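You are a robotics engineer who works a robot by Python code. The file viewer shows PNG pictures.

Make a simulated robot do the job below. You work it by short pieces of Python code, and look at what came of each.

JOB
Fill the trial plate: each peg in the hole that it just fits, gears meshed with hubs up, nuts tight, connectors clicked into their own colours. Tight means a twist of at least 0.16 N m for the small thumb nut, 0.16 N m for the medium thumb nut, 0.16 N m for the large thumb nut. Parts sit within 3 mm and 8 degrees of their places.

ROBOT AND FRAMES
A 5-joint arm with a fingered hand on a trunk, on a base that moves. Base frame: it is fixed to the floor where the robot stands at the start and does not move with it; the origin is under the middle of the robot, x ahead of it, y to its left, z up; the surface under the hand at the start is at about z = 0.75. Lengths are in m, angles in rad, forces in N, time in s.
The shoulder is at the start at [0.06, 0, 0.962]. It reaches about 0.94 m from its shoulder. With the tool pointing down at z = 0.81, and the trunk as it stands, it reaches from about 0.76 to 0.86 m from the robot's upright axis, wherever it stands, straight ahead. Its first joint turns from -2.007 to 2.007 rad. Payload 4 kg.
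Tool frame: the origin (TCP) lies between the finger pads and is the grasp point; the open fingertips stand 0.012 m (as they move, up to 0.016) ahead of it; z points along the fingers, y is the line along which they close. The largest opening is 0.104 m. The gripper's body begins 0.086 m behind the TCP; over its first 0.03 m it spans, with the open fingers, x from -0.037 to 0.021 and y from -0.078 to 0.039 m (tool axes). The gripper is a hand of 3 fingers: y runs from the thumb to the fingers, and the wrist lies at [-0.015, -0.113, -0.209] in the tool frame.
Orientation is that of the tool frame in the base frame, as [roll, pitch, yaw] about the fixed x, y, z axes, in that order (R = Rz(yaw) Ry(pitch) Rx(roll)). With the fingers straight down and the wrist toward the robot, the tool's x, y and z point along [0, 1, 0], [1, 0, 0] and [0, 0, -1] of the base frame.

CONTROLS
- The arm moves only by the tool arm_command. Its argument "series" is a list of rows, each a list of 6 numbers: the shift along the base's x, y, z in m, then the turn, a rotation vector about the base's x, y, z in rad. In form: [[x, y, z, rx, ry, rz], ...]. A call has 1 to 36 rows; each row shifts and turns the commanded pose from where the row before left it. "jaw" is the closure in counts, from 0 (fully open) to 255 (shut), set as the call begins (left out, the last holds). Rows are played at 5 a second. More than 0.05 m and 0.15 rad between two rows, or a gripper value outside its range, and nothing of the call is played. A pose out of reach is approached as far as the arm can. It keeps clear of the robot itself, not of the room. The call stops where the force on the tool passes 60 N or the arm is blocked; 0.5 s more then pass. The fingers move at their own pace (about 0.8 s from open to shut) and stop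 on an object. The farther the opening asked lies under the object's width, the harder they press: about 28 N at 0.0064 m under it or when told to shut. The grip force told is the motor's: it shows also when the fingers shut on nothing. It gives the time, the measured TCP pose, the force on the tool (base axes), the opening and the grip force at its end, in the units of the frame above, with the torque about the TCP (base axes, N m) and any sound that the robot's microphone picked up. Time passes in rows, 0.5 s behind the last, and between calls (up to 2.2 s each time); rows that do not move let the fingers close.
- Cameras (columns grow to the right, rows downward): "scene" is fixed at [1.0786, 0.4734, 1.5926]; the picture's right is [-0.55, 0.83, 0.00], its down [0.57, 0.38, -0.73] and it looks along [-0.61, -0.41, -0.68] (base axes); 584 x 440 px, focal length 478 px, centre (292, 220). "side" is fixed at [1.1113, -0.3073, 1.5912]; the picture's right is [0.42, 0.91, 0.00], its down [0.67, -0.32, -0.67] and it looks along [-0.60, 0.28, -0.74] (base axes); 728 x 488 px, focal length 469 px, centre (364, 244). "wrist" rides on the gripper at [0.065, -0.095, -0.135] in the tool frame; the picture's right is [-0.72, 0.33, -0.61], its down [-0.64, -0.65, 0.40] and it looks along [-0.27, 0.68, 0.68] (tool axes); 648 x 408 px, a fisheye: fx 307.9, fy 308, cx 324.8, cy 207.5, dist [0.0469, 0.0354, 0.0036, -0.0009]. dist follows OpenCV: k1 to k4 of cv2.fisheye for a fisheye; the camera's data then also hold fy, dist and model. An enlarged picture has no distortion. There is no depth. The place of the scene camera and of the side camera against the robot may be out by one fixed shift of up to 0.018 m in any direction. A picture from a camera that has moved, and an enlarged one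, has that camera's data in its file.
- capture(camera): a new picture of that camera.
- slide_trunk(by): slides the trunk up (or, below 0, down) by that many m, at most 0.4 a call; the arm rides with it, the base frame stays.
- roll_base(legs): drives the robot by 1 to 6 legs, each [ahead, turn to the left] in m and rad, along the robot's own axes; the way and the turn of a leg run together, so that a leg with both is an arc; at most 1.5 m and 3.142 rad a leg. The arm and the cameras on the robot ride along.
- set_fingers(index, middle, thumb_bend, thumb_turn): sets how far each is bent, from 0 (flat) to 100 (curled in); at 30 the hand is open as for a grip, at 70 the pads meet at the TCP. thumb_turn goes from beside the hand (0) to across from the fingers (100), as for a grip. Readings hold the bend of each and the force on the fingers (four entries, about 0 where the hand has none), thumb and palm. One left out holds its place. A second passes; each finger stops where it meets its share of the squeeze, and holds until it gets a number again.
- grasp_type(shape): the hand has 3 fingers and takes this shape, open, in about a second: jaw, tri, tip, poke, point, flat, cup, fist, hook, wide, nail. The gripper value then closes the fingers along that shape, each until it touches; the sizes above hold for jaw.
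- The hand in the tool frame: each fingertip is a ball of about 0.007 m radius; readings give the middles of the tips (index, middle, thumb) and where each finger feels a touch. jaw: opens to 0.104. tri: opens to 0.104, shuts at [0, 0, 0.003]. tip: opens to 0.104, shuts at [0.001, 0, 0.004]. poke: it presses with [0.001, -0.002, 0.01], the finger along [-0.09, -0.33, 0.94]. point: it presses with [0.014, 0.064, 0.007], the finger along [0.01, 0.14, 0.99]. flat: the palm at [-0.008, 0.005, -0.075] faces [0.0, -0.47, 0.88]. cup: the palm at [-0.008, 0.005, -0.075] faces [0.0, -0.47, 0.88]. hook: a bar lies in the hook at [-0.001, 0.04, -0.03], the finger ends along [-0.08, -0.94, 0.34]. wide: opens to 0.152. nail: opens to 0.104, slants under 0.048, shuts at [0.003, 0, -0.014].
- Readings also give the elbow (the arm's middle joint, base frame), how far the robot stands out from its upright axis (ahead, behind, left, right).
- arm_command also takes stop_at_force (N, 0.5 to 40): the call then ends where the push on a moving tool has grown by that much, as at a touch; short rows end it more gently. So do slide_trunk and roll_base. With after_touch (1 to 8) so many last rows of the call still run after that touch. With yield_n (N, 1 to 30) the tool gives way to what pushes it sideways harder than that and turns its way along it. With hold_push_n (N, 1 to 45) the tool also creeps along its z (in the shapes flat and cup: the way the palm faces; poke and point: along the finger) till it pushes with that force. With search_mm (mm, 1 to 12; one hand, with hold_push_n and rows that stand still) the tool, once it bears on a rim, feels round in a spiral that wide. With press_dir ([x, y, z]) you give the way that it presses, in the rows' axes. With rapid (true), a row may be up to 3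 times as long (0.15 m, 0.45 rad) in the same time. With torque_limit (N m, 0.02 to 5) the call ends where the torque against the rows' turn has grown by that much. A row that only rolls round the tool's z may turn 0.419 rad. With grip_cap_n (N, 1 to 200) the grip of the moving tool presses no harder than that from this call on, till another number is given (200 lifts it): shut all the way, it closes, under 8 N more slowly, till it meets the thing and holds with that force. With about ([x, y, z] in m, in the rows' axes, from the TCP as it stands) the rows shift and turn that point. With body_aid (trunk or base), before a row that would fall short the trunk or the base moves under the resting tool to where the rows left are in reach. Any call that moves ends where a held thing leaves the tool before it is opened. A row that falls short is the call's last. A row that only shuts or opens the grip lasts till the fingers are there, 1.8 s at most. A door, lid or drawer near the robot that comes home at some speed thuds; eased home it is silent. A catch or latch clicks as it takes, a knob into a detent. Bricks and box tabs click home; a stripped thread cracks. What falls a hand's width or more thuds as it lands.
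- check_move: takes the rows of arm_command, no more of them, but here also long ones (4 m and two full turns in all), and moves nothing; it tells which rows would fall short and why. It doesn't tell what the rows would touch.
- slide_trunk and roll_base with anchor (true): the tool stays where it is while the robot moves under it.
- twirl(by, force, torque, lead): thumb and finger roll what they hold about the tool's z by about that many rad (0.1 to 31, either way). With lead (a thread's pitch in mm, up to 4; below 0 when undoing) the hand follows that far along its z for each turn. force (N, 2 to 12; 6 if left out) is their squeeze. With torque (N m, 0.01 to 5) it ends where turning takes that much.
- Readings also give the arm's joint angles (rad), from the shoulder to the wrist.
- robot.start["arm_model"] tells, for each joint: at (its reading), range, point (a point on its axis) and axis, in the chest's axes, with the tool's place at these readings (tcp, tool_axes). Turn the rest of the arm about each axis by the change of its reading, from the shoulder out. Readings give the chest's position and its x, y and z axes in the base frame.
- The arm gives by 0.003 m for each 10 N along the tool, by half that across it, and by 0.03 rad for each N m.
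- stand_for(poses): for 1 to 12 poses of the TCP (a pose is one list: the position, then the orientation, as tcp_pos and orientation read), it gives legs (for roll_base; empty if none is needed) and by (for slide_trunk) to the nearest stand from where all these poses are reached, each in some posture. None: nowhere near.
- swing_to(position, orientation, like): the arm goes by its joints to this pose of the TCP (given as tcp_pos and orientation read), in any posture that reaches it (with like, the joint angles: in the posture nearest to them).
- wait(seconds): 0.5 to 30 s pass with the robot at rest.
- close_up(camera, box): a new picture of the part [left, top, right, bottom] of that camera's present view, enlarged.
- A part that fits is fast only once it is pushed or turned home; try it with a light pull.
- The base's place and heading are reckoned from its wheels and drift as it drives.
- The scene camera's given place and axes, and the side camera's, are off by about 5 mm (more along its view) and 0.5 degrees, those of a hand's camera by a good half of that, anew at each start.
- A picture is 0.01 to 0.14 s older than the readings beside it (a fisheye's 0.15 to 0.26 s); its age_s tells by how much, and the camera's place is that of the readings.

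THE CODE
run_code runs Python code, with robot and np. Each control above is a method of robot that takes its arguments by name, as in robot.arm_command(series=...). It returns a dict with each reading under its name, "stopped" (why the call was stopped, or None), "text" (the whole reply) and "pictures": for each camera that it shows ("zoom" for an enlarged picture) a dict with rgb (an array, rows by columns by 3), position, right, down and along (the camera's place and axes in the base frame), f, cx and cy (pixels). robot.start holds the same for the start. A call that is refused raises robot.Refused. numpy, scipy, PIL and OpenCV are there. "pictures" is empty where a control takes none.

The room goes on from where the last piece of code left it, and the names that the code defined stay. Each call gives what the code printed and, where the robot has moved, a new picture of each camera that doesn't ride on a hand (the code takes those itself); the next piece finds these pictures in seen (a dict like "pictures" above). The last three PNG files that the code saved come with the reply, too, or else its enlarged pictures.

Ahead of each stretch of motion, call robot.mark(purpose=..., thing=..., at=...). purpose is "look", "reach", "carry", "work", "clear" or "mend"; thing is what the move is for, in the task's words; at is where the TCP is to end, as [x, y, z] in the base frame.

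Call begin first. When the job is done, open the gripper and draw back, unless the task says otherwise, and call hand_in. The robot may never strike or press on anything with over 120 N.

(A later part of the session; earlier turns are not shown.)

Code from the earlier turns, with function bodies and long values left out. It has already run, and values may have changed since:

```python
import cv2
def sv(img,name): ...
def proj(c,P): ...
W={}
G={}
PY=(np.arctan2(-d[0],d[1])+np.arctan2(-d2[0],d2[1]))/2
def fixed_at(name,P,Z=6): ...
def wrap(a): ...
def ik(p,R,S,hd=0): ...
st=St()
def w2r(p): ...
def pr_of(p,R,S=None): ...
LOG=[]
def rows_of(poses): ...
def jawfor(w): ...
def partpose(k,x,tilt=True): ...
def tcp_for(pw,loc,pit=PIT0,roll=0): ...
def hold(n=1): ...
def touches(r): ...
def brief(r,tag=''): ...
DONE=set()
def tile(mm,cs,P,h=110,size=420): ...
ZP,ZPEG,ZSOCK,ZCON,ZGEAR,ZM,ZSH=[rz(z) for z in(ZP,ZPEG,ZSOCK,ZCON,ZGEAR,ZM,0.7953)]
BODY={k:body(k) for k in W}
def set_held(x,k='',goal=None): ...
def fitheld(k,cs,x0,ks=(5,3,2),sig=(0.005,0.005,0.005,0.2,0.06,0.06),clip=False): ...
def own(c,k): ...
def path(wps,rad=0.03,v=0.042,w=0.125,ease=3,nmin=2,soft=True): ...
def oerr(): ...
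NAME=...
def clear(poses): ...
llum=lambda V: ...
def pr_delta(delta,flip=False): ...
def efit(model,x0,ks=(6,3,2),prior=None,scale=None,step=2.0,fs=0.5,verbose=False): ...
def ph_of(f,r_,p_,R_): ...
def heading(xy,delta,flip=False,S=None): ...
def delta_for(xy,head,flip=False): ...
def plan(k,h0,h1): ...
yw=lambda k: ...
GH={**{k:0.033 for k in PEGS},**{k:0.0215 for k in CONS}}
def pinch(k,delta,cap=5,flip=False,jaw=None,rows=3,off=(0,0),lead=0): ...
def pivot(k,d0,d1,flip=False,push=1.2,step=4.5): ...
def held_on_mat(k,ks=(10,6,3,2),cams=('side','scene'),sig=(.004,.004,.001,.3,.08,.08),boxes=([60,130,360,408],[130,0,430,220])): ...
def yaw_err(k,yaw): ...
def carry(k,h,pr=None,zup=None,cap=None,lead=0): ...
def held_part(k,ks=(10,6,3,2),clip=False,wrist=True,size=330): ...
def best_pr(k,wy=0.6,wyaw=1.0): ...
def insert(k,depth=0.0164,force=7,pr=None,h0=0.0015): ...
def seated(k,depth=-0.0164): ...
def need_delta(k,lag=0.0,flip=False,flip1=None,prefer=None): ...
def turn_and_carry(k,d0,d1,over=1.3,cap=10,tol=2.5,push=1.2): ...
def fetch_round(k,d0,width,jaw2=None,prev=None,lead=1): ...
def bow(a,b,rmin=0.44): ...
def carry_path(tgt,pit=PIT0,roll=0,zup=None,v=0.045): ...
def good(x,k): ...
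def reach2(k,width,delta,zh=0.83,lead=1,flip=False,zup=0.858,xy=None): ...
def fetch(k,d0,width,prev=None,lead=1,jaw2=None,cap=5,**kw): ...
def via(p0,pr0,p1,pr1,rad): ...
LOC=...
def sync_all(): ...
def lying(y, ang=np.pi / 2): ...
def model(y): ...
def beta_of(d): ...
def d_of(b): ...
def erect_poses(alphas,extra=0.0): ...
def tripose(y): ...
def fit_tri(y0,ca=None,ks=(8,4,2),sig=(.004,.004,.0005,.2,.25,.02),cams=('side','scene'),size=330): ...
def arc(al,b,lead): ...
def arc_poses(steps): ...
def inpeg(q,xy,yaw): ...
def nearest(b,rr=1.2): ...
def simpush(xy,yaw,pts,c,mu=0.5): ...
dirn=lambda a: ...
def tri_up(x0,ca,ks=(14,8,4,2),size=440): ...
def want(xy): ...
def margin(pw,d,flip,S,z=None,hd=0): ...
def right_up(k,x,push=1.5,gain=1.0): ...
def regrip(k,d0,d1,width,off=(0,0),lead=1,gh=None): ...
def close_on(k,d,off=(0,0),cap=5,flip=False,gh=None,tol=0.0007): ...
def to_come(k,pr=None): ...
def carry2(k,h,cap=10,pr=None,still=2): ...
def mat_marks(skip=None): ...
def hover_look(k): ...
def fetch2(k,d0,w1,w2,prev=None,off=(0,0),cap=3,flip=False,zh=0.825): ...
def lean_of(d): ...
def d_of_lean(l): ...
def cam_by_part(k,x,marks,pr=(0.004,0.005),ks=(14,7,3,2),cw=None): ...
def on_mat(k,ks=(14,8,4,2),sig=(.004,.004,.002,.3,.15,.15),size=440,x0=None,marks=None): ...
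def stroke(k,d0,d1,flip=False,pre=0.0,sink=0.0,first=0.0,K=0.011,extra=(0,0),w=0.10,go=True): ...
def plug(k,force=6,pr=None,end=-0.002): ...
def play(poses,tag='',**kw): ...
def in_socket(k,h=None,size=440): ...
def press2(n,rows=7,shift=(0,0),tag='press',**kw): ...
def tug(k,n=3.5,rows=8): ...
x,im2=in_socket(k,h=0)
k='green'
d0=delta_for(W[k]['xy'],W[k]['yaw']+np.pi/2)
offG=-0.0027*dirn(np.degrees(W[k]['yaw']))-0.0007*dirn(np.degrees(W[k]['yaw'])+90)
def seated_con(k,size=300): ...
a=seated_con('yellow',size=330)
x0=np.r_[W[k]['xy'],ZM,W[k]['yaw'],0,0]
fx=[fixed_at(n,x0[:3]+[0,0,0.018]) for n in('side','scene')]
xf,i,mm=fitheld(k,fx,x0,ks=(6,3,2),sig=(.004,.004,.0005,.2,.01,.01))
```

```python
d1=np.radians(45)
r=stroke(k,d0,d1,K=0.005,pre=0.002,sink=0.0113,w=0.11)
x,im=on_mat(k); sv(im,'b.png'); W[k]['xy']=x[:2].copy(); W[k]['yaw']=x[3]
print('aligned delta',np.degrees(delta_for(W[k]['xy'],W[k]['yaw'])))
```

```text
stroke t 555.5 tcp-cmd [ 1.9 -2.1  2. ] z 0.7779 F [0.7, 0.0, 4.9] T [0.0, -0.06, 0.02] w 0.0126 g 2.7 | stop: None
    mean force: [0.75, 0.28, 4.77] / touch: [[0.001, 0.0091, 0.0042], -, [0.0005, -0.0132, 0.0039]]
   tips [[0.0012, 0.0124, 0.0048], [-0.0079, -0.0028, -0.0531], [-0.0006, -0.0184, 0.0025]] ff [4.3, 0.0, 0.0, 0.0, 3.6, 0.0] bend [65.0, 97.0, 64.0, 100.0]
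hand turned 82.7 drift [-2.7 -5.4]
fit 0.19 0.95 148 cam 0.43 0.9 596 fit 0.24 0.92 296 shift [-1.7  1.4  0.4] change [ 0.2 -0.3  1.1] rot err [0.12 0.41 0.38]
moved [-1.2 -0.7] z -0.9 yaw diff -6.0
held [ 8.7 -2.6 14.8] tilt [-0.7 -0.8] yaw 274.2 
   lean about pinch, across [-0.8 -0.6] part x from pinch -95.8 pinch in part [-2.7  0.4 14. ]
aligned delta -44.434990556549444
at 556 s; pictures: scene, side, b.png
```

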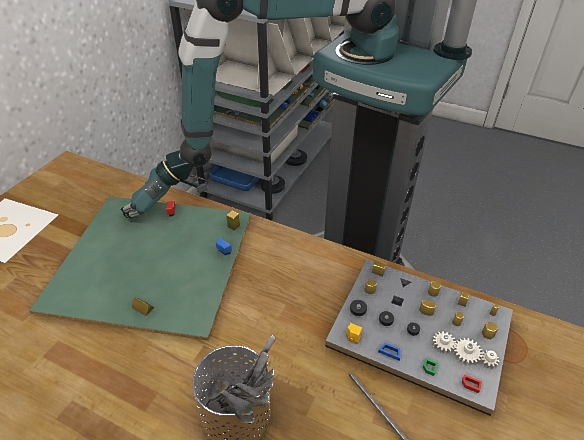

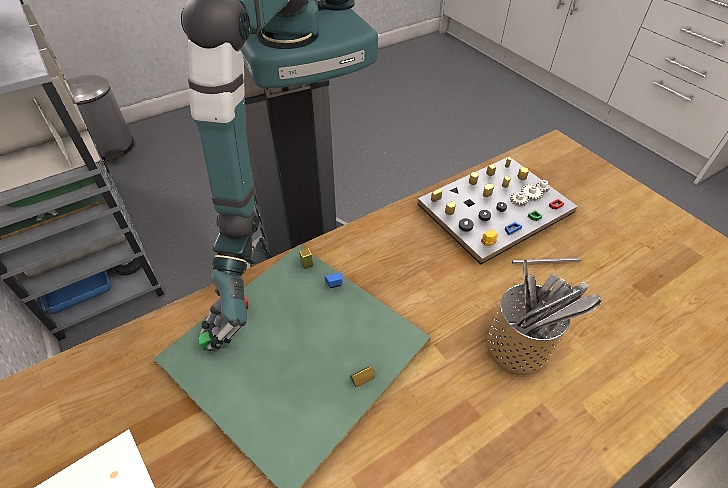

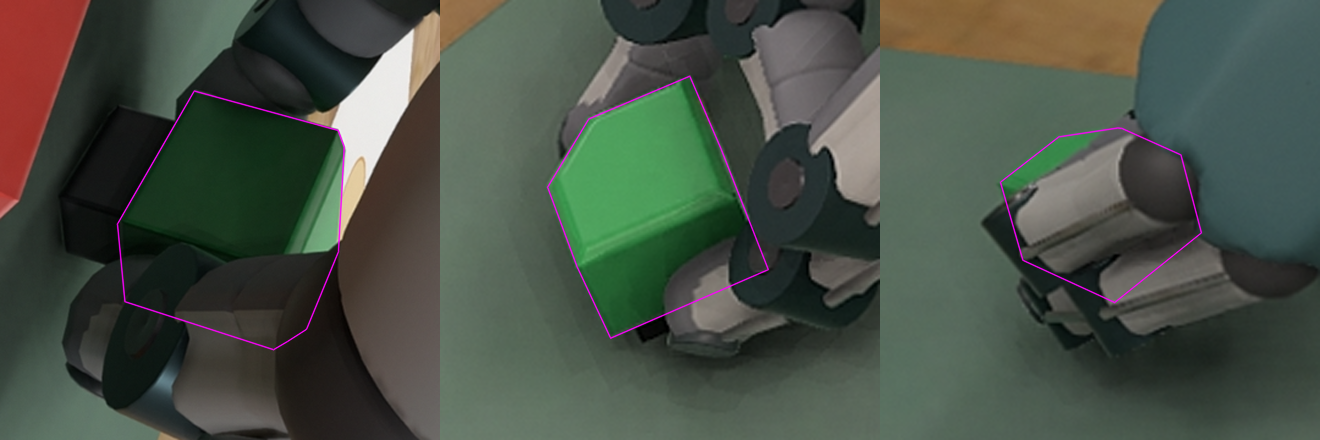

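```python
d2=np.radians(-43); hd2=np.degrees(heading(w2r(np.r_[W[k]['xy'],.8])[:2],d2)); off2=-0.0006*dirn(hd2)+0.0015*dirn(np.degrees(W[k]['yaw'])+90)
r=regrip(k,d1,d2,0.038,off=off2,gh=0.0245)
x,im=on_mat(k); sv(im,'a.png')
if st.fit['inl']>0.75 and np.abs(st.lean).max()<2 and np.linalg.norm(x[:2]-W[k]['xy'])<0.003 and abs(np.degrees(x[3]-W[k]['yaw']))<4:
    W[k]['xy']=x[:2].copy(); W[k]['yaw']=x[3]
    r=close_on(k,d2,off=off2,cap=3,gh=0.0245,tol=0.0012); x,im=on_mat(k); sv(im,'b.png'); W[k]['xy']=x[:2].copy(); W[k]['yaw']=x[3]
    d3=need_delta(k,prefer=np.radians(-30)); print(np.degrees(d3))
```

```text
regrip t 562.1 tcp-cmd [ 0.5 -0.3  0.8] z 0.7882 F [0.0, 0.6, -0.3] T [-0.01, 0.01, 0.0] w 0.0365 g 0.1 | stop: None
    mean force: [0.15, 0.01, 0.08]
   tips [[-0.0008, 0.0263, 0.0042], [-0.0083, -0.0038, -0.0477], [-0.0002, -0.027, 0.0026]] ff [0.1, 0.1, 0.0, 0.0, 0.1, 0.0] bend [54.0, 93.0, 56.0, 100.0]
fit 0.27 0.99 249 cam 0.34 0.71 210 fit 0.32 0.82 457 shift [-1.   1.1 -1.3] change [ 0.7 -0.3 -1.6] rot err [-0.55  0.51  0.04]
moved [-0.6  0.1] z -0.2 yaw diff -0.2
held [-19.4  -1.2  21.2] tilt [-0.7  1.9] yaw 274.1 
   lean about pinch, across [-2.  -0.5] part x from pinch -1.4 pinch in part [-0.7  0.5 26.4]
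at 562 s; pictures: scene, side, a.png
```

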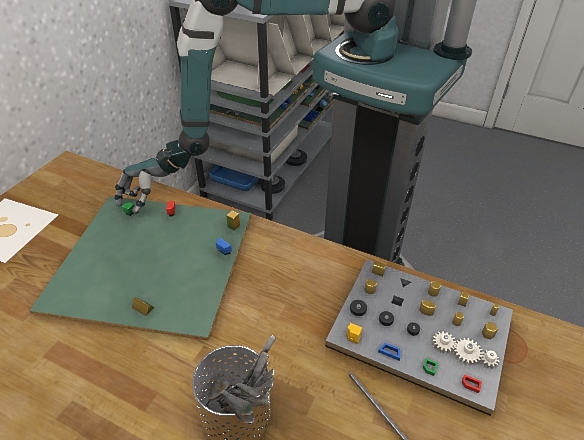

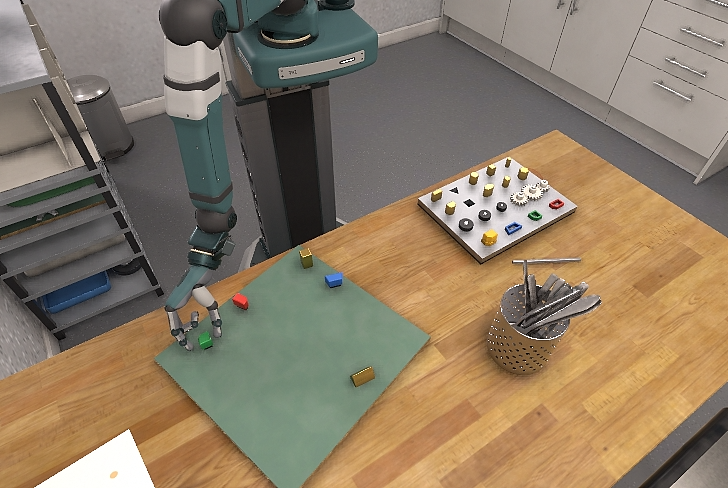

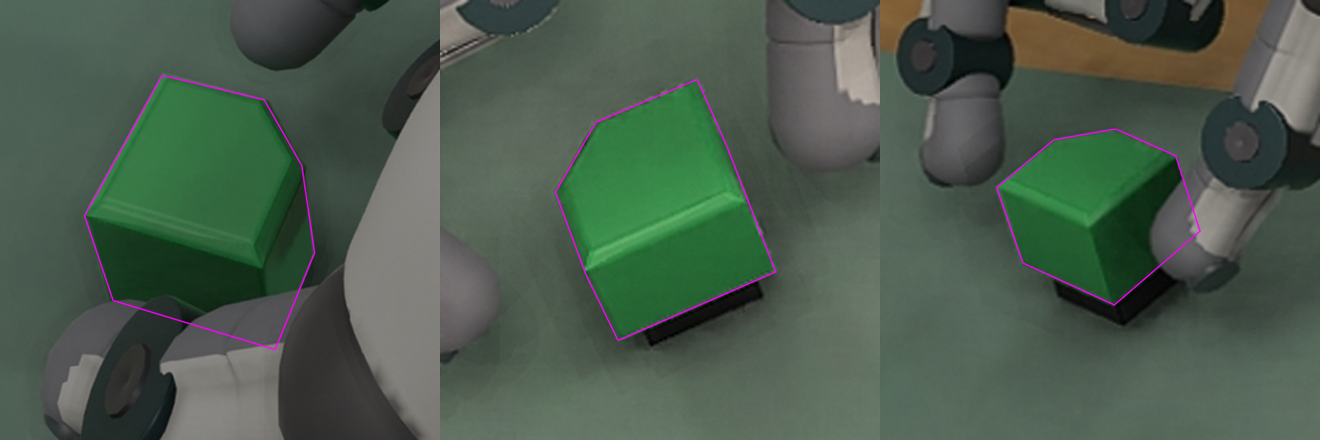

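```python
W[k]['xy']=x[:2].copy()+[0.0005,0]; W[k]['yaw']=x[3]
r=close_on(k,d2,off=off2,cap=3,gh=0.025,tol=0.0012); x,im=on_mat(k); sv(im,'b.png'); W[k]['xy']=x[:2].copy(); W[k]['yaw']=x[3]
d3=need_delta(k,prefer=np.radians(-30)); print(np.degrees(d3))
if st.fit['inl']>0.75 and np.abs(st.lean).max()<5:
    d3o=d3+np.radians(2.5)
    r=stroke(k,d2,d3o,K=0.010,pre=0.002,sink=0.0033,w=0.09)
    x,im=on_mat(k); sv(im,'a.png'); W[k]['xy']=x[:2].copy(); W[k]['yaw']=x[3]; e=to_come(k)
```

```text
correction [ 0.6 -0.3 -1.1]
centre t 562.7 tcp-cmd [ 1.8 -0.9  0.3] z 0.7865 F [0.2, -0.6, -0.6] T [-0.01, -0.01, 0.01] w 0.0365 g 0.0 | stop: None
close t 564.2 tcp-cmd [ 1.8 -0.9  0.1] z 0.7863 F [0.1, -0.4, 0.1] T [-0.01, 0.01, 0.03] w 0.0141 g 2.6 | stop: None
    mean force: [0.02, 0.04, 0.05] / touch: [[0.001, 0.0101, 0.004], -, [0.0003, -0.012, 0.0033]]
   tips [[0.0002, 0.0158, 0.0056], [-0.0086, -0.003, -0.0519], [-0.0002, -0.0174, 0.0032]] ff [4.4, 0.1, 0.1, 0.1, 4.3, 0.0] bend [63.0, 96.0, 63.0, 100.0]
held [-18.5  -1.5  20.2] tilt [0. 0.] yaw 274.1 
fit 0.28 0.83 238 cam 0.29 0.69 173 fit 0.39 0.76 399 shift [-0.5  1.5 -1.2] change [0.5 0.4 0.1] rot err [-0.85  0.34 -0.01]
moved [ 0.  -0.7] z 0.0 yaw diff 1.5
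held [-18.1  -1.2  20.5] tilt [ 3.5 -0.2] yaw 275.6 
   lean about pinch, across [0.5 3.4] part x from pinch 0.0 pinch in part [-2.4  1.2 24.8]
-30.64804949856705
stroke t 566.9 tcp-cmd [ 2.  -1.   4.4] z 0.7861 F [0.2, 0.8, 2.7] T [0.03, -0.01, -0.01] w 0.013 g 3.1 | stop: None
    mean force: [0.65, 0.58, 3.41] / touch: [[0.0009, 0.0096, 0.0046], -, [0.0012, -0.0122, 0.0032]]
   tips [[0.0011, 0.0138, 0.0053], [-0.0082, -0.0028, -0.0524], [0.0008, -0.0183, 0.0038]] ff [4.5, 0.1, 0.0, 0.1, 5.2, 0.0] bend [63.0, 97.0, 64.0, 100.0]
hand turned 15.1 drift [-3.5 -0.8]
fit 0.26 0.96 224 cam 0.25 0.82 203 fit 0.17 0.86 432 shift [-2.6  2.1 -1.8] change [-2.1  0.6 -0.6] rot err [-0.71 -0.51  0.58]
moved [1.3 1.7] z -0.2 yaw diff -1.2
held [-9.2 -2.1 21.8] tilt [ 0.4 -0. ] yaw 289.6 
   lean about pinch, across [0.2 0.4] part x from pinch -1.1 pinch in part [-0.1  1.2 20.5]
yaw error to come 1.5
at 567 s; pictures: scene, side, b.png, a.png
```

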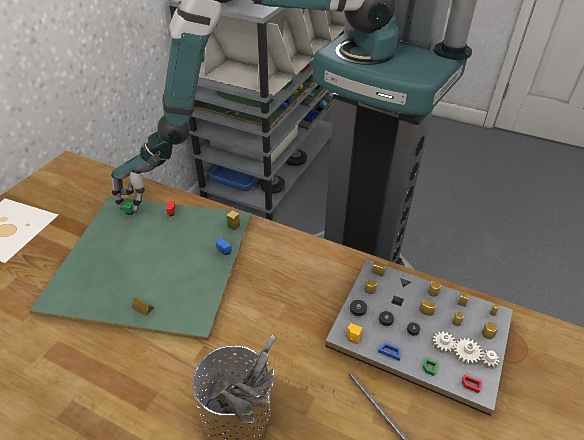

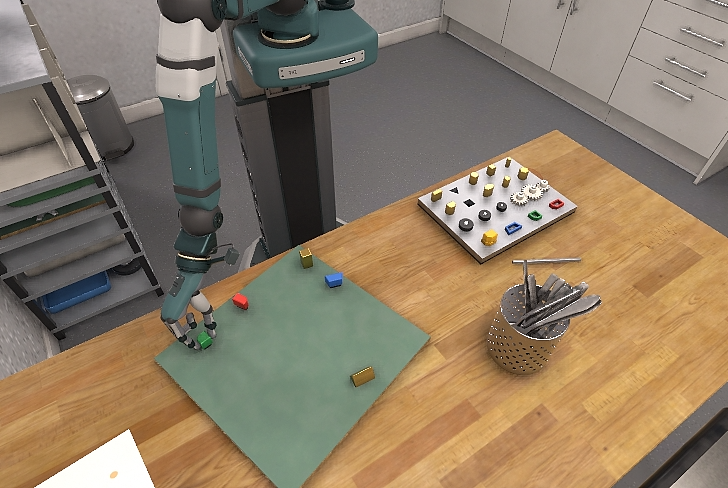

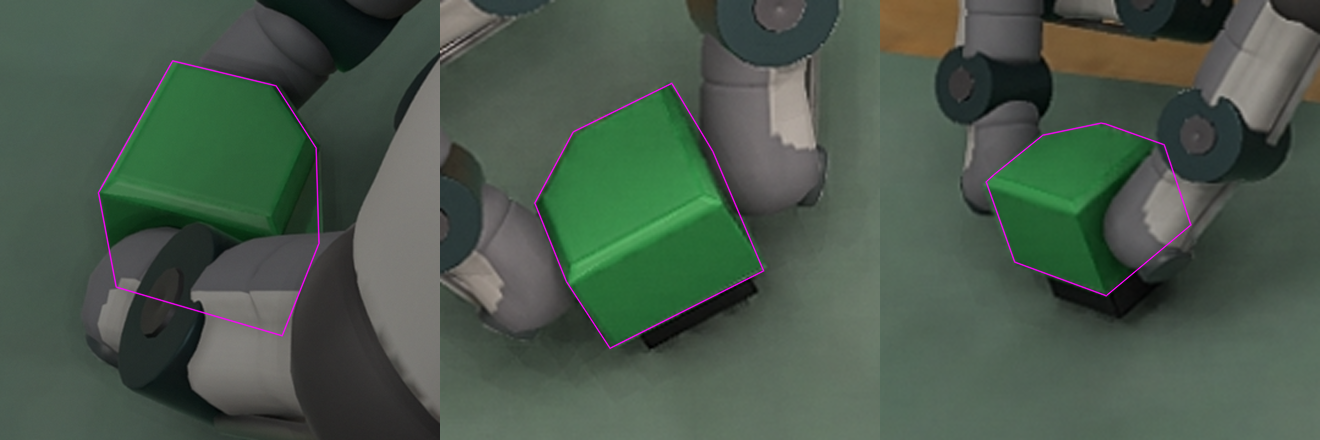

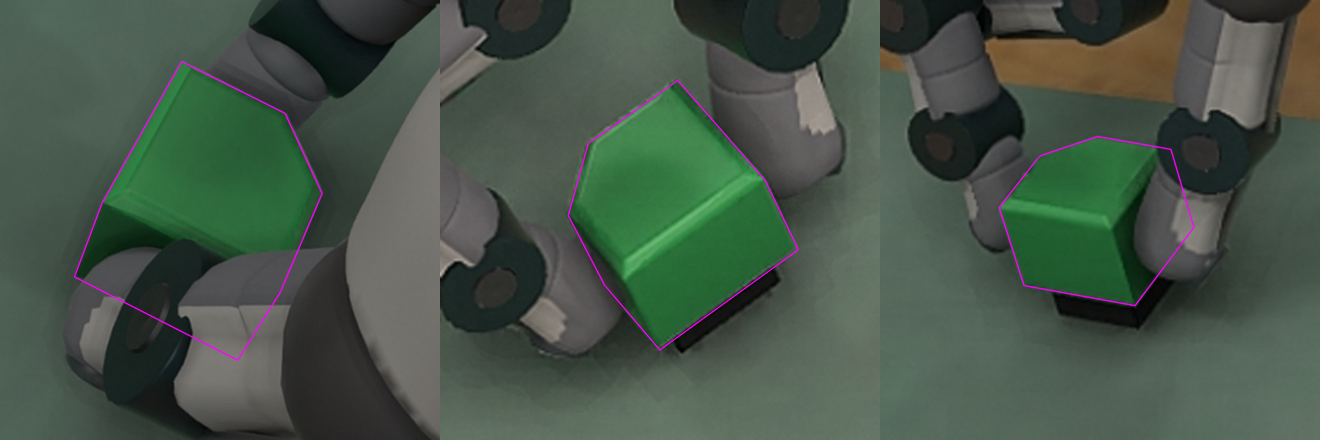

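```python
def over_socket(k,size=440):
    xw,im=held_part(k,size=size); iw=st.fit; sv(im,'a.png')
    x2,im2=held_part(k,ks=(6,3,2),wrist=False,size=size); i2=st.fit; sv(im2,'b.png')
    x=(xw+x2)/2; x[4:]=0.7*xw[4:]+0.3*x2[4:]; set_held(x,goal=G[k]['xy'])
    ok=iw['inl']>0.75 and i2['inl']>0.85 and np.linalg.norm(x2[:2]-xw[:2])<0.0012 and abs(yaw_err(k,x[3]))<3.5 and np.abs(np.degrees(x[4:])).max()<5 and x[2]-ZSOCK>0.0015
    print('ok' if ok else 'LOOK FIRST'); return x,ok
if carry2(k,0.018,cap=28):
    x,ok=over_socket(k)
```

```text
carry t 572.3 tcp-cmd [ 1.1 -0.9  0.9] z 0.8143 F [0.5, 0.9, 0.2] T [-0.01, 0.0, 0.02] w 0.0116 g 28.0 | stop: None
    mean force: [-0.21, 0.14, -0.15] / touch: [[-0.0001, 0.0114, 0.004], -, [0.001, -0.0101, 0.0025]]
   tips [[0.0008, 0.0138, 0.0046], [-0.0077, -0.0019, -0.0594], [0.0019, -0.0163, 0.0036]] ff [27.6, 0.0, 0.1, 0.0, 27.5, 0.1] bend [64.0, 100.0, 64.0, 100.0]
locate 0.27 0.83 1167 shift [-0.8  0.9 -0.3] change [ 1.8 -1.2  1.6] rot err [-0.29 -0.75  0.53]
fit 0.17 0.83 321 held [-10.2  -1.2  21.5] tilt [-2.8  1.2] yaw 8.3 ('off', array([-0.7,  0.3]), 'h', np.float64(16.3))
yaw error 0.5
fit 0.14 0.99 131 held [-10.6  -1.6  20.8] tilt [-2.6  2.8] yaw 8.0 ('off', array([-0.9, -0.3]), 'h', np.float64(16.8))
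yaw error 0.2
held [-10.4  -1.4  21.1] tilt [-2.7  1.7] yaw 8.2 ('off', array([-0.8,  0. ]), 'h', np.float64(16.5))
ok
at 572 s; pictures: scene, side, a.png, b.png
```

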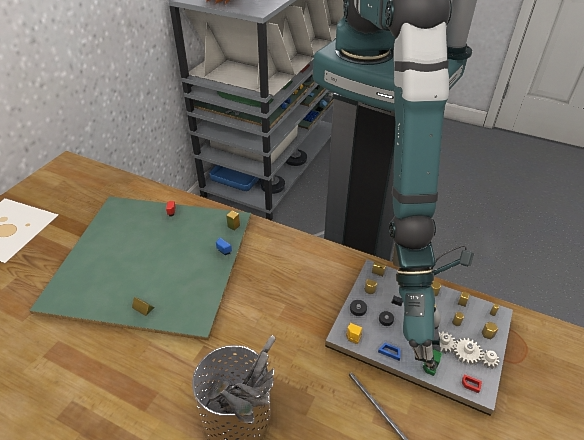

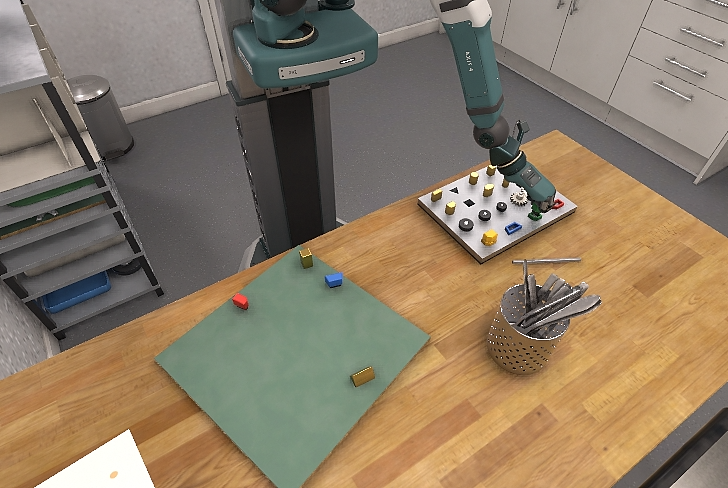

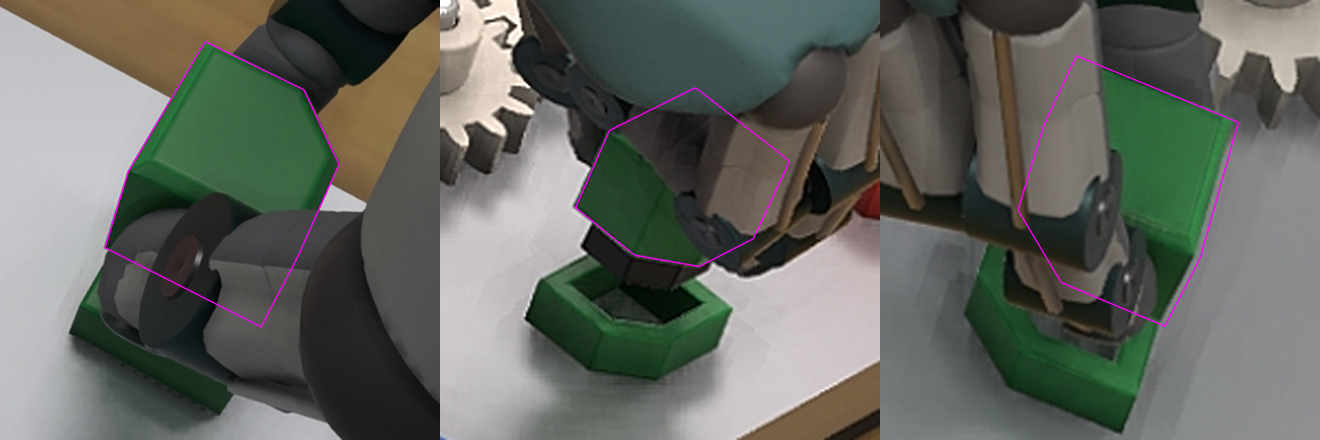

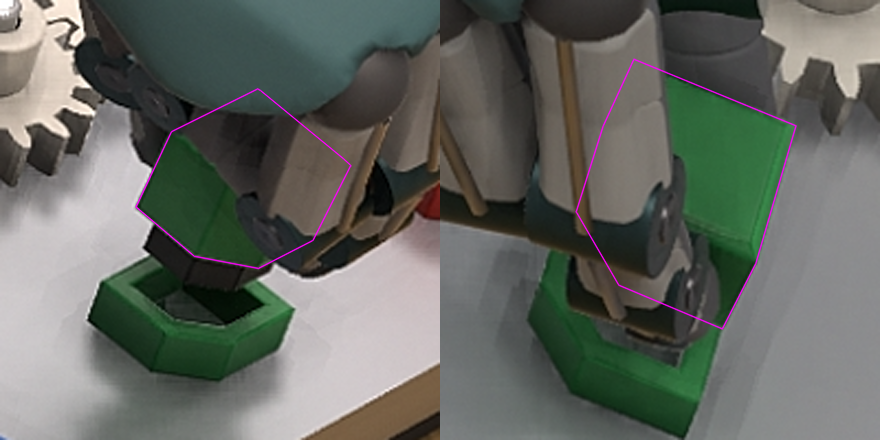

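```python
def click_in(k):
    ft=plug(k)
    if ft>7.6: print('ON THE RIM?'); x,im=in_socket(k,h=0.009); sv(im,'a.png'); return False
    F=np.array(st.r['contact_force']); r=press2(20,rows=8,shift=(-0.0008,-0.0003)); touches(r)
    if 'snap' not in r['text']: x,im=in_socket(k); sv(im,'a.png'); return False
    r=tug(k); x,im=in_socket(k,h=0); sv(im,'a.png'); return r['contact_force'][2]<-2
print(click_in(k))
```

```text
left: lean about pinch, across, yaw [-0.6 -0.1 -0.2]
plug t 575.0 tcp-cmd [ 1.1 -2.1  0.9] z 0.802 F [-0.8, 0.5, 0.0] T [-0.01, 0.01, -0.03] w 0.0117 g 27.9 | stop: stopped in row 11: the force on the tool changed by as much as was asked; the commanded pose now lies on the row's line, as far along as the tool got
    touch: [[0.0007, 0.0106, 0.0041], -, [0.001, -0.0108, 0.0032]] / stopped in row 11: the force on the tool changed by as much as was asked; the commanded pose now lies on the row's line, as far along as the tool got
   tips [[0.0011, 0.0135, 0.003], [-0.0077, -0.0019, -0.0594], [0.0011, -0.016, 0.0034]] ff [27.9, 0.0, 0.0, 0.0, 28.8, 0.0] bend [64.0, 100.0, 63.0, 100.0]
   foot at 4.1
press t 576.8 tcp-cmd [ 2.  -1.3 -5.2] z 0.7959 F [-0.5, -3.3, 21.1] T [0.04, -0.01, 0.06] w 0.0118 g 28.1 | stop: None
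    mean force: [-1.21, -0.91, 15.57] / touch: [[0.001, 0.0117, 0.0038], -, [0.002, -0.0109, 0.0025]] / heard: snap
   foot at -1.1
   tips [[0.0011, 0.0135, 0.003], [-0.0077, -0.0019, -0.0594], [0.0015, -0.0148, 0.0033]] ff [29.7, 0.0, 0.0, 0.0, 30.8, 0.0] bend [64.0, 100.0, 64.0, 100.0]
pull t 578.6 tcp-cmd [ 1.4 -0.9  2.4] z 0.7983 F [1.8, 2.8, -3.0] T [0.01, -0.01, -0.03] w 0.0111 g 27.6 | stop: None
    mean force: [1.65, 1.46, -1.42] / touch: [[0.0013, 0.011, 0.0035], -, [0.0017, -0.011, 0.0033]]
   rose 2.4
fit 0.45 0.79 126 0.5 | 
 green foot 0.5 off [-0.1  0.3] tilt [1.4 1.2]
True
at 579 s; pictures: scene, side, a.png
```

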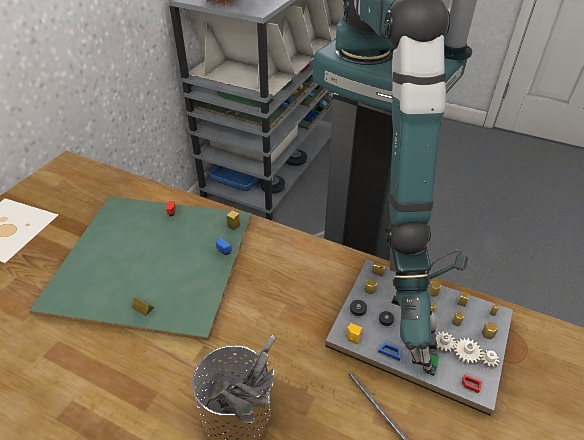

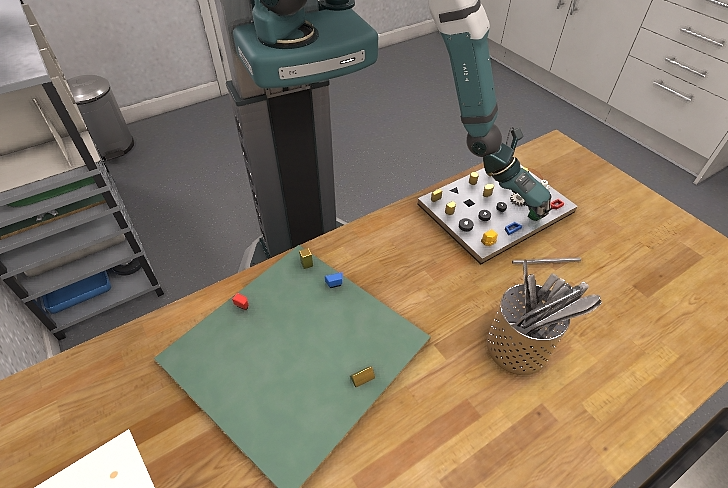

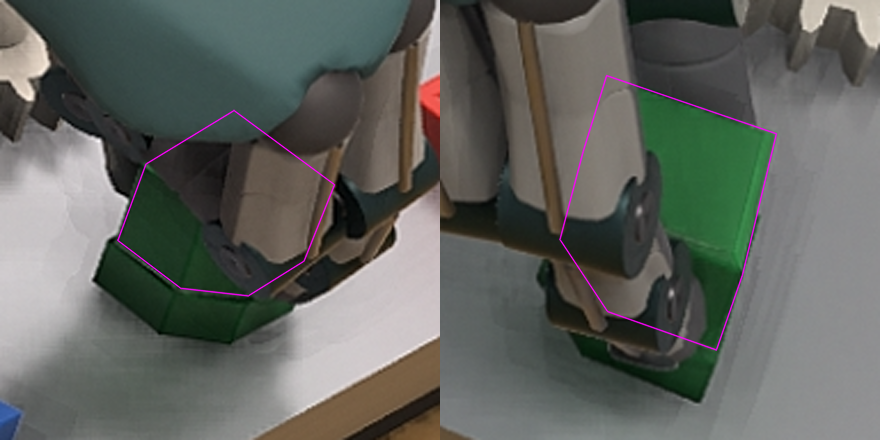

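```python
k='blue'; GH[k]=0.0238; d0=np.radians(-7.5); prf=pr_delta(d0,True); print(prf,np.degrees(prf),'part x from pinch',np.degrees(wrap(W[k]['yaw']-heading(w2r(np.r_[W[k]['xy'],.8])[:2],d0,True))))
def long_path(tgt,pr1,zup,v=0.046,w=0.14,rad=[(0.025,0.06),(0.06,0.02)],f0=0.0,f1=1.0,mid=None):
    pr0=np.array(pr_of(st.p,st.R)); pr1=np.array(pr1); a=np.r_[st.p[:2],zup]; b=np.r_[tgt[:2],zup]
    wps=[(a,)+tuple(pr0+f0*(pr1-pr0))]+([] if mid is None else [(np.r_[mid[:2],zup],)+tuple(pr0+mid[2]*(pr1-pr0))])+[(b,)+tuple(pr0+f1*(pr1-pr0)),(np.array(tgt),)+tuple(pr1)]
    return path(wps,rad=rad if mid is None else [rad[0],0.1,rad[1]],v=v,w=w)
offB=-0.0007*dirn(np.degrees(W[k]['yaw']))
tgt=tcp_for(np.r_[W[k]['xy']+offB,ZM+GH[k]],LOC,*prf); hv=np.r_[tgt[:2],0.825+st.t[2]]
P=hold(1)+long_path(hv,prf,0.862); P+=P[-1:]*2; print(len(P),clear(P)); print(robot.check_move(series=rows_of(P)[:36])['text'][:300])
print(np.array([ik(p,R,st.S)[[0,1,3,5,6]] for p,R in P[::3]]).round(2))
```

```text
(np.float64(3.7938824668397055), np.float64(-2.9774039770871235)) [ 217.3735 -170.5927] part x from pinch 7.8811072134506315
31 0.14376327210910106
every row is in reach
fingertips at the last pose, as now bent (base frame): [[0.505, -0.091, 0.822], [0.525, -0.081, 0.884], [0.534, -0.099, 0.823]]
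[[-0.67  1.21  1.58 -0.45  0.64]
 [-0.66  1.03  1.69 -0.35  0.56]
 [-0.6   0.96  1.72 -0.13  0.13]
 [-0.54  0.93  1.71  0.08 -0.31]
 [-0.47  0.92  1.69  0.29 -0.75]
 [-0.39  0.93  1.67  0.49 -1.21]
 [-0.27  0.96  1.63  0.69 -1.7 ]
 [-0.12  1.    1.55  0.93 -2.21]
 [ 0.06  1.09  1.4   1.21 -2.73]
 [ 0.15  1.23  1.23  1.33 -2.98]
 [ 0.15  1.24  1.22  1.33 -2.98]]
at 579 s; pictures: scene, side
```

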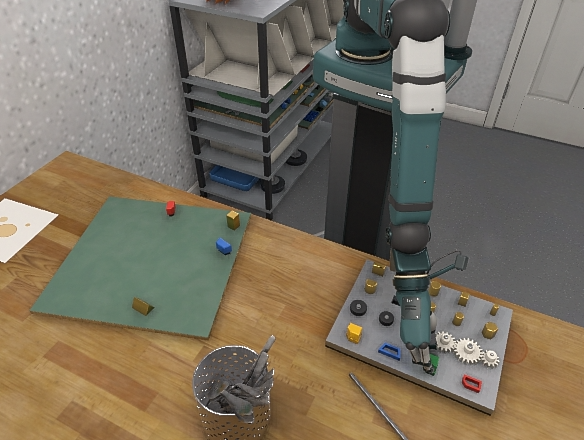

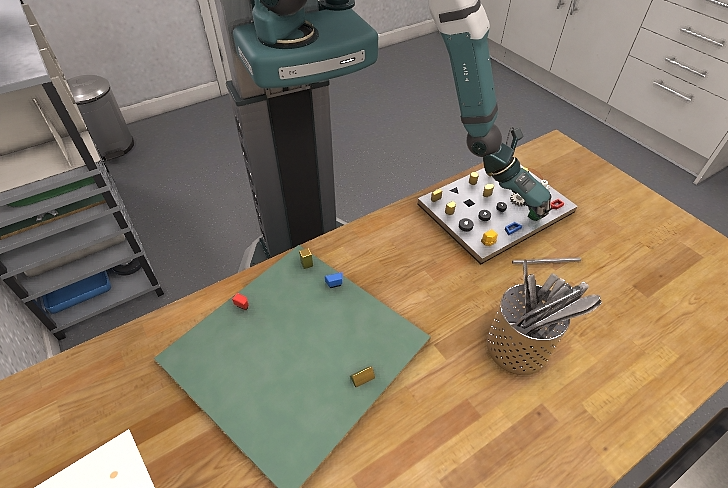

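```python
robot.mark(purpose='reach',thing=NAME[k],at=list(tgt))
r=play(P,'reach',jaw=jawfor(0.030)); print(oerr(),r['joint angles'])
a=seated_con('green',size=330)
def check_on_mat(k):
    x0=np.r_[W[k]['xy'],ZM,W[k]['yaw'],0,0]; fx=[fixed_at(n,x0[:3]+[0,0,0.018]) for n in('side','scene')]
    xf,i,mm=fitheld(k,fx,x0,ks=(6,3,2),sig=(.004,.004,.0005,.2,.01,.01)); print(k,((xf-x0)[:3]*1000).round(1),np.degrees((xf-x0)[3:]).round(1))
    return np.linalg.norm((xf-x0)[:2])<0.001 and i['inl']>0.8,tile(mm,fx,x0[:3]+[0,0,0.018],size=330)
ok,b=check_on_mat(k); c,x=hover_look(k); sv(np.hstack([a,b,c]),'c.png')
w=robot.capture(camera='wrist')['pictures']['wrist']['rgb']; sv(w,'b.png')
```

```text
reach t 585.6 tcp-cmd [ 0.4 -2.5  1.5] z 0.8262 F [-0.5, 0.2, 0.7] T [-0.03, 0.04, 0.01] w 0.0299 g 0.0 | stop: None
    mean force: [-0.07, 0.17, -0.07]
[0.2  0.22 0.17] [0.157, 1.244, 0.0, 1.218, 0.0, 1.335, -2.985]
green fit 0.19 0.84 166 off [-0.  -0.5] foot -0.1 yaw 2.4
fit 0.27 0.97 279 blue [-0.  -0.   0.4] [ 0.  -0.1  0.3]
locate 0.2 0.95 354 shift [ 0.1  2.7 -0.2] change [0.9 1.8 0.1] rot err [0.43 0.46 0.37]
part [-0.3  0.1] -0.1 1.0 201
at 586 s; pictures: scene, side, c.png, b.png
```

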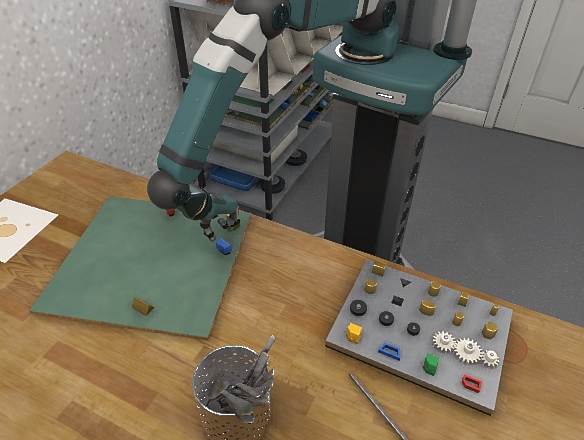

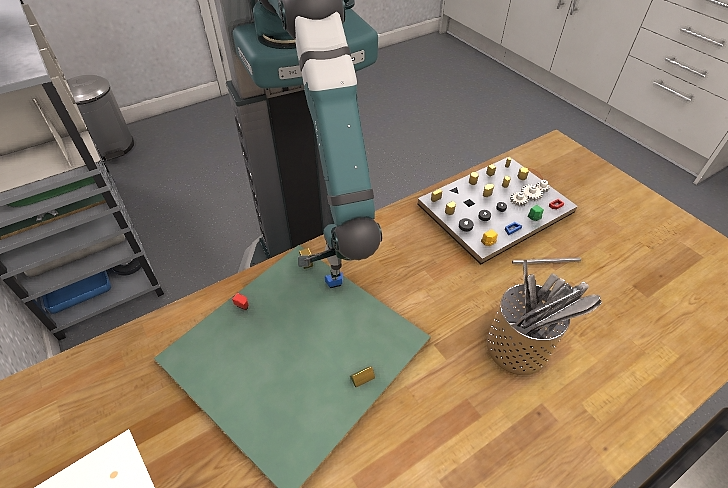

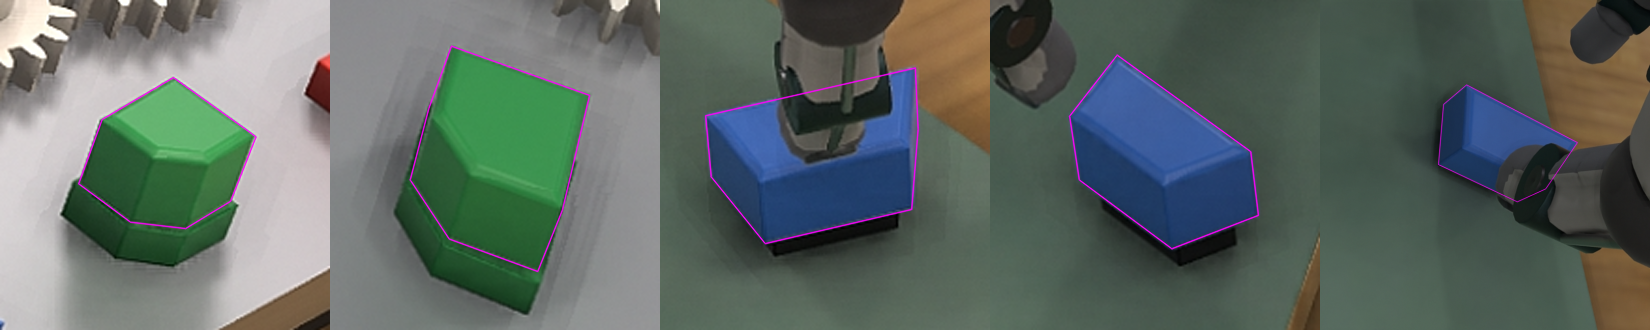

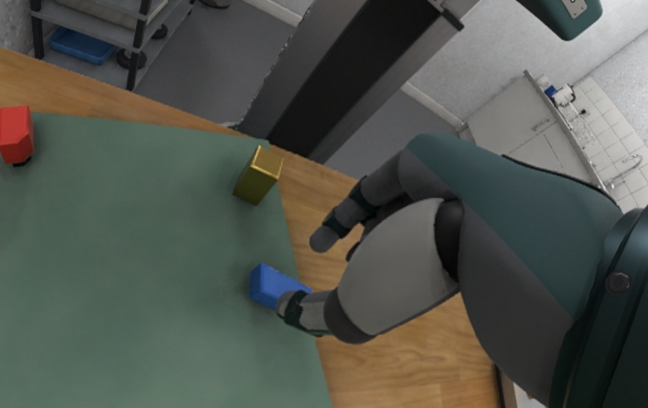

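```python
if pinch(k,d0,cap=3,off=offB,flip=True):
    x,im=on_mat(k); sv(im,'b.png'); W[k]['xy']=x[:2].copy(); W[k]['yaw']=x[3]
    d3=need_delta(k,prefer=np.radians(-28)); print(np.degrees(d3))
```

```text
down t 586.8 tcp-cmd [ 1.1 -1.6  0.3] z 0.7875 F [0.6, -0.1, -0.2] T [0.0, 0.0, -0.02] w 0.0299 g 0.1 | stop: None
close t 588.3 tcp-cmd [ 1.  -1.5  0.6] z 0.7878 F [0.2, -0.1, 0.2] T [-0.02, 0.01, 0.03] w 0.0167 g 3.4 | stop: None
    mean force: [-0.11, 0.2, 0.11] / touch: [[-0.0001, 0.0094, 0.0036], -, [0.0013, -0.0098, 0.003]]
   tips [[0.0002, 0.015, 0.0046], [-0.0083, -0.0039, -0.0523], [0.0, -0.0154, 0.0029]] ff [2.7, 0.1, 0.1, 0.0, 2.7, 0.0] bend [64.0, 96.0, 64.0, 100.0]
held [-2.2 -1.4 27.2] tilt [0. 0.] yaw 171.4 
fit 0.18 0.96 191 cam 0.22 0.94 395 fit 0.23 0.95 457 shift [-0.8  2.6 -0.5] change [-0.9 -0.1 -0.4] rot err [0.1  0.24 0.27]
moved [-0.3  0.2] z 0.9 yaw diff -1.5
held [-1.9 -0.3 26.6] tilt [0.3 0.5] yaw 169.9 
   lean about pinch, across [-0.2 -0.6] part x from pinch 6.0 pinch in part [-1.6 -0.2 23.2]
-30.538732680416707
at 588 s; pictures: scene, side, b.png
```

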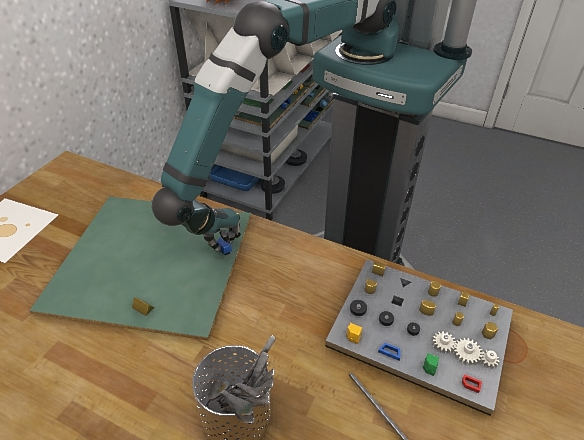

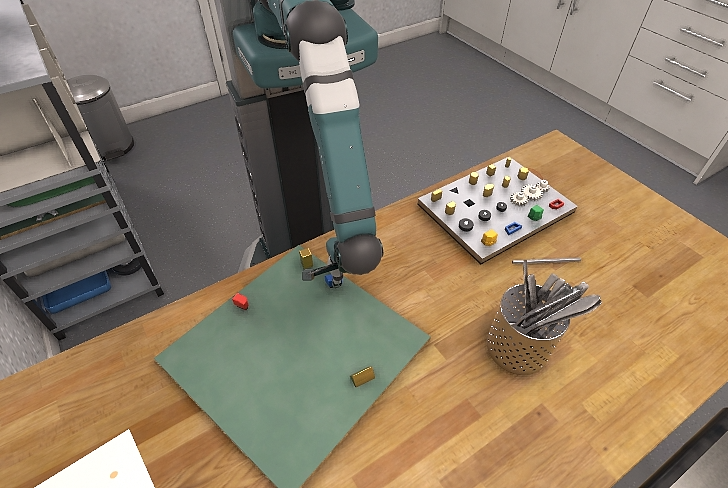

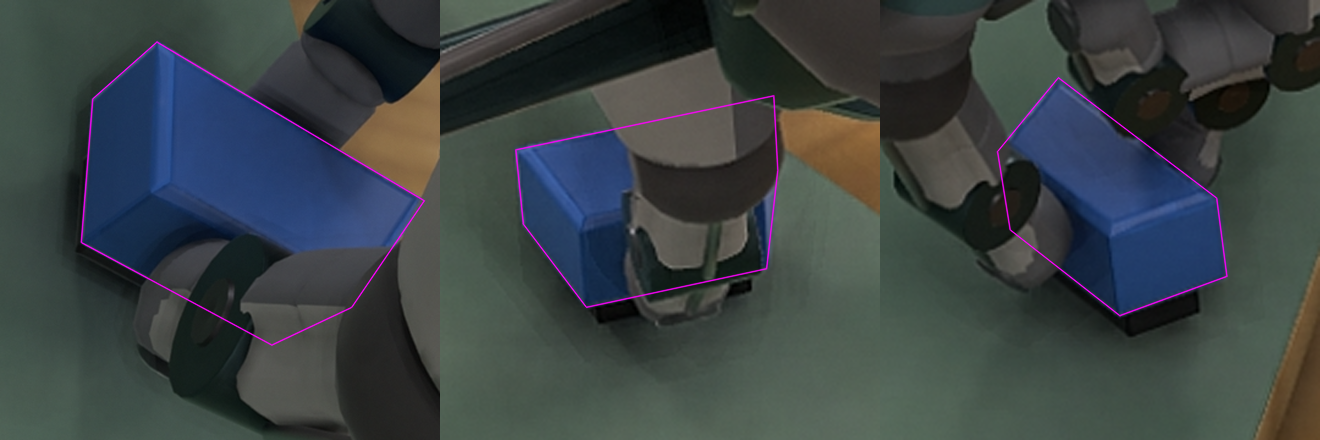

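```python
d3o=d3-np.radians(2.0)
r=stroke(k,d0,d3o,flip=True,K=0.008,pre=0.0018,sink=0.0013,w=0.09)
x,im=on_mat(k); sv(im,'a.png'); W[k]['xy']=x[:2].copy(); W[k]['yaw']=x[3]; e=to_come(k,pr_delta(d3o))
```

```text
stroke t 590.8 tcp-cmd [ 1.  -1.7  2.9] z 0.7865 F [0.5, 0.8, 2.7] T [0.01, 0.0, 0.01] w 0.0174 g 3.0 | stop: None
    mean force: [0.61, 0.44, 2.12] / touch: [[-0.0013, 0.01, 0.0022], -, [-0.0001, -0.0093, 0.003]]
   tips [[0.0002, 0.015, 0.0046], [-0.008, -0.0025, -0.0535], [-0.0011, -0.015, 0.0026]] ff [3.2, 0.0, 0.1, 0.0, 3.1, 0.0] bend [64.0, 97.0, 64.0, 100.0]
hand turned -23.4 drift [-1.5 -2.8]
fit 0.11 1.0 89 locate 0.11 1.0 245 fit 0.19 0.93 353 shift [-0.1  1.9 -1.5] change [ 0.7 -0.7 -0.9] rot err [0.47 0.12 0.32]
moved [-0.7  1.2] z -0.0 yaw diff 4.6
held [-10.4  -0.2  22.8] tilt [0.2 1.2] yaw 151.1 
   lean about pinch, across [ 0.6 -1. ] part x from pinch 10.6 pinch in part [-1.5  0.4 22. ]
yaw error to come 2.3
at 591 s; pictures: scene, side, a.png
```

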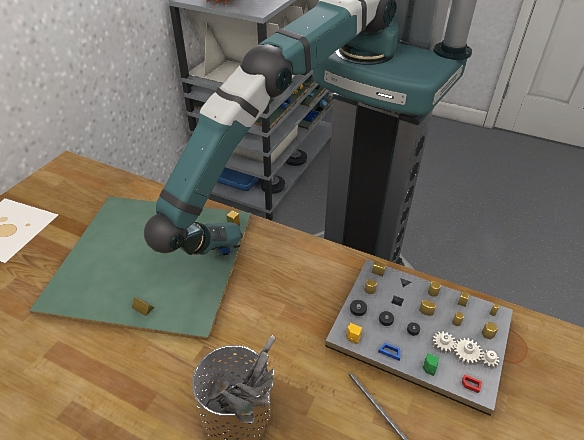

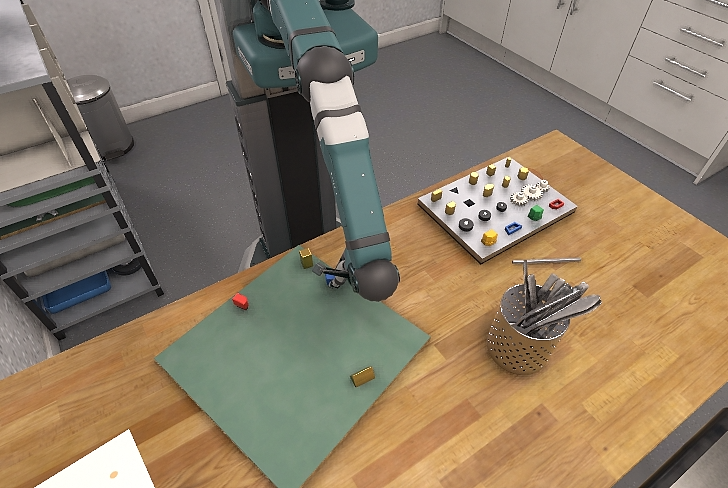

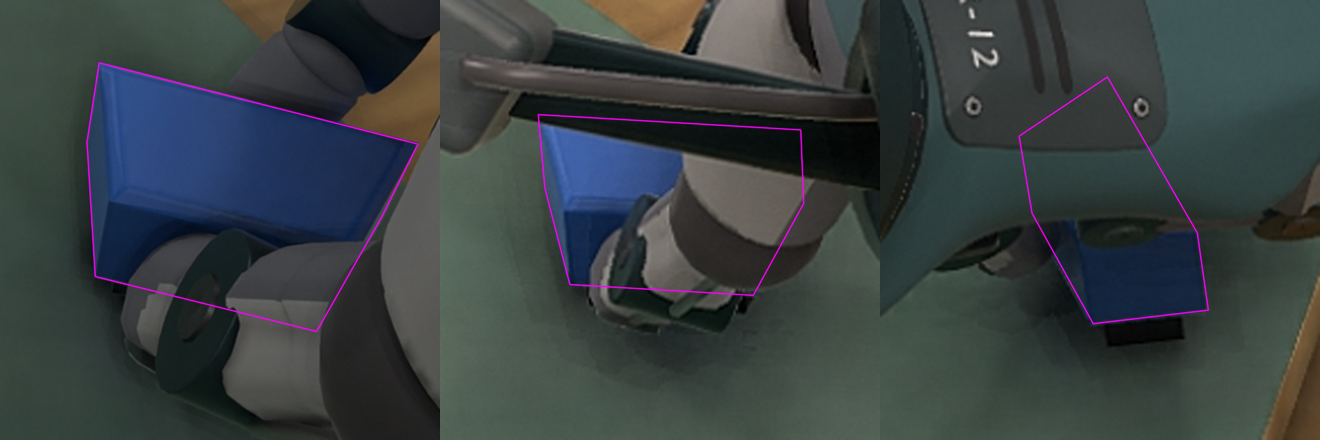

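```python
robot.mark(purpose='carry',thing=NAME[k],at=list(tcp_for(np.r_[G[k]['xy'],ZP],st.hp,*pr_delta(d3o))))
p=st.p+[0,0,0.002]
r=play([(p,st.R)]*3,'firm',jaw=255,grip_cap_n=28); touches(r)
x,im=on_mat(k); sv(im,'a.png'); W[k]['xy']=x[:2].copy(); W[k]['yaw']=x[3]; e=to_come(k,pr_delta(d3o))
```

```text
firm t 591.6 tcp-cmd [ 1.5 -3.2  0.8] z 0.7864 F [0.2, -0.4, -0.4] T [0.01, 0.01, 0.0] w 0.0138 g 27.5 | stop: None
    mean force: [-0.69, 0.25, -0.08] / touch: [[0.0012, 0.0094, 0.0028], -, [0.0014, -0.0078, 0.0026]]
   tips [[-0.0005, 0.0127, 0.0028], [-0.0085, -0.0029, -0.0563], [0.0017, -0.0132, 0.0022]] ff [25.9, 0.1, 0.1, 0.0, 25.8, 0.0] bend [65.0, 99.0, 65.0, 100.0]
fit 0.2 0.88 91 cam 0.23 0.77 375 fit 0.29 0.76 321 shift [-0.6  1.7 -0.5] change [-0.5 -0.1  0.9] rot err [0.49 0.21 0.5 ]
moved [-0.3  0.6] z -1.3 yaw diff -9.9
held [-11.5   0.7  24.9] tilt [ 2.7 -5.8] yaw 141.2 
   lean about pinch, across [-5.8  2.8] part x from pinch 0.7 pinch in part [-4.  -2.6 24.1]
yaw error to come -7.7
at 592 s; pictures: scene, side, a.png
```

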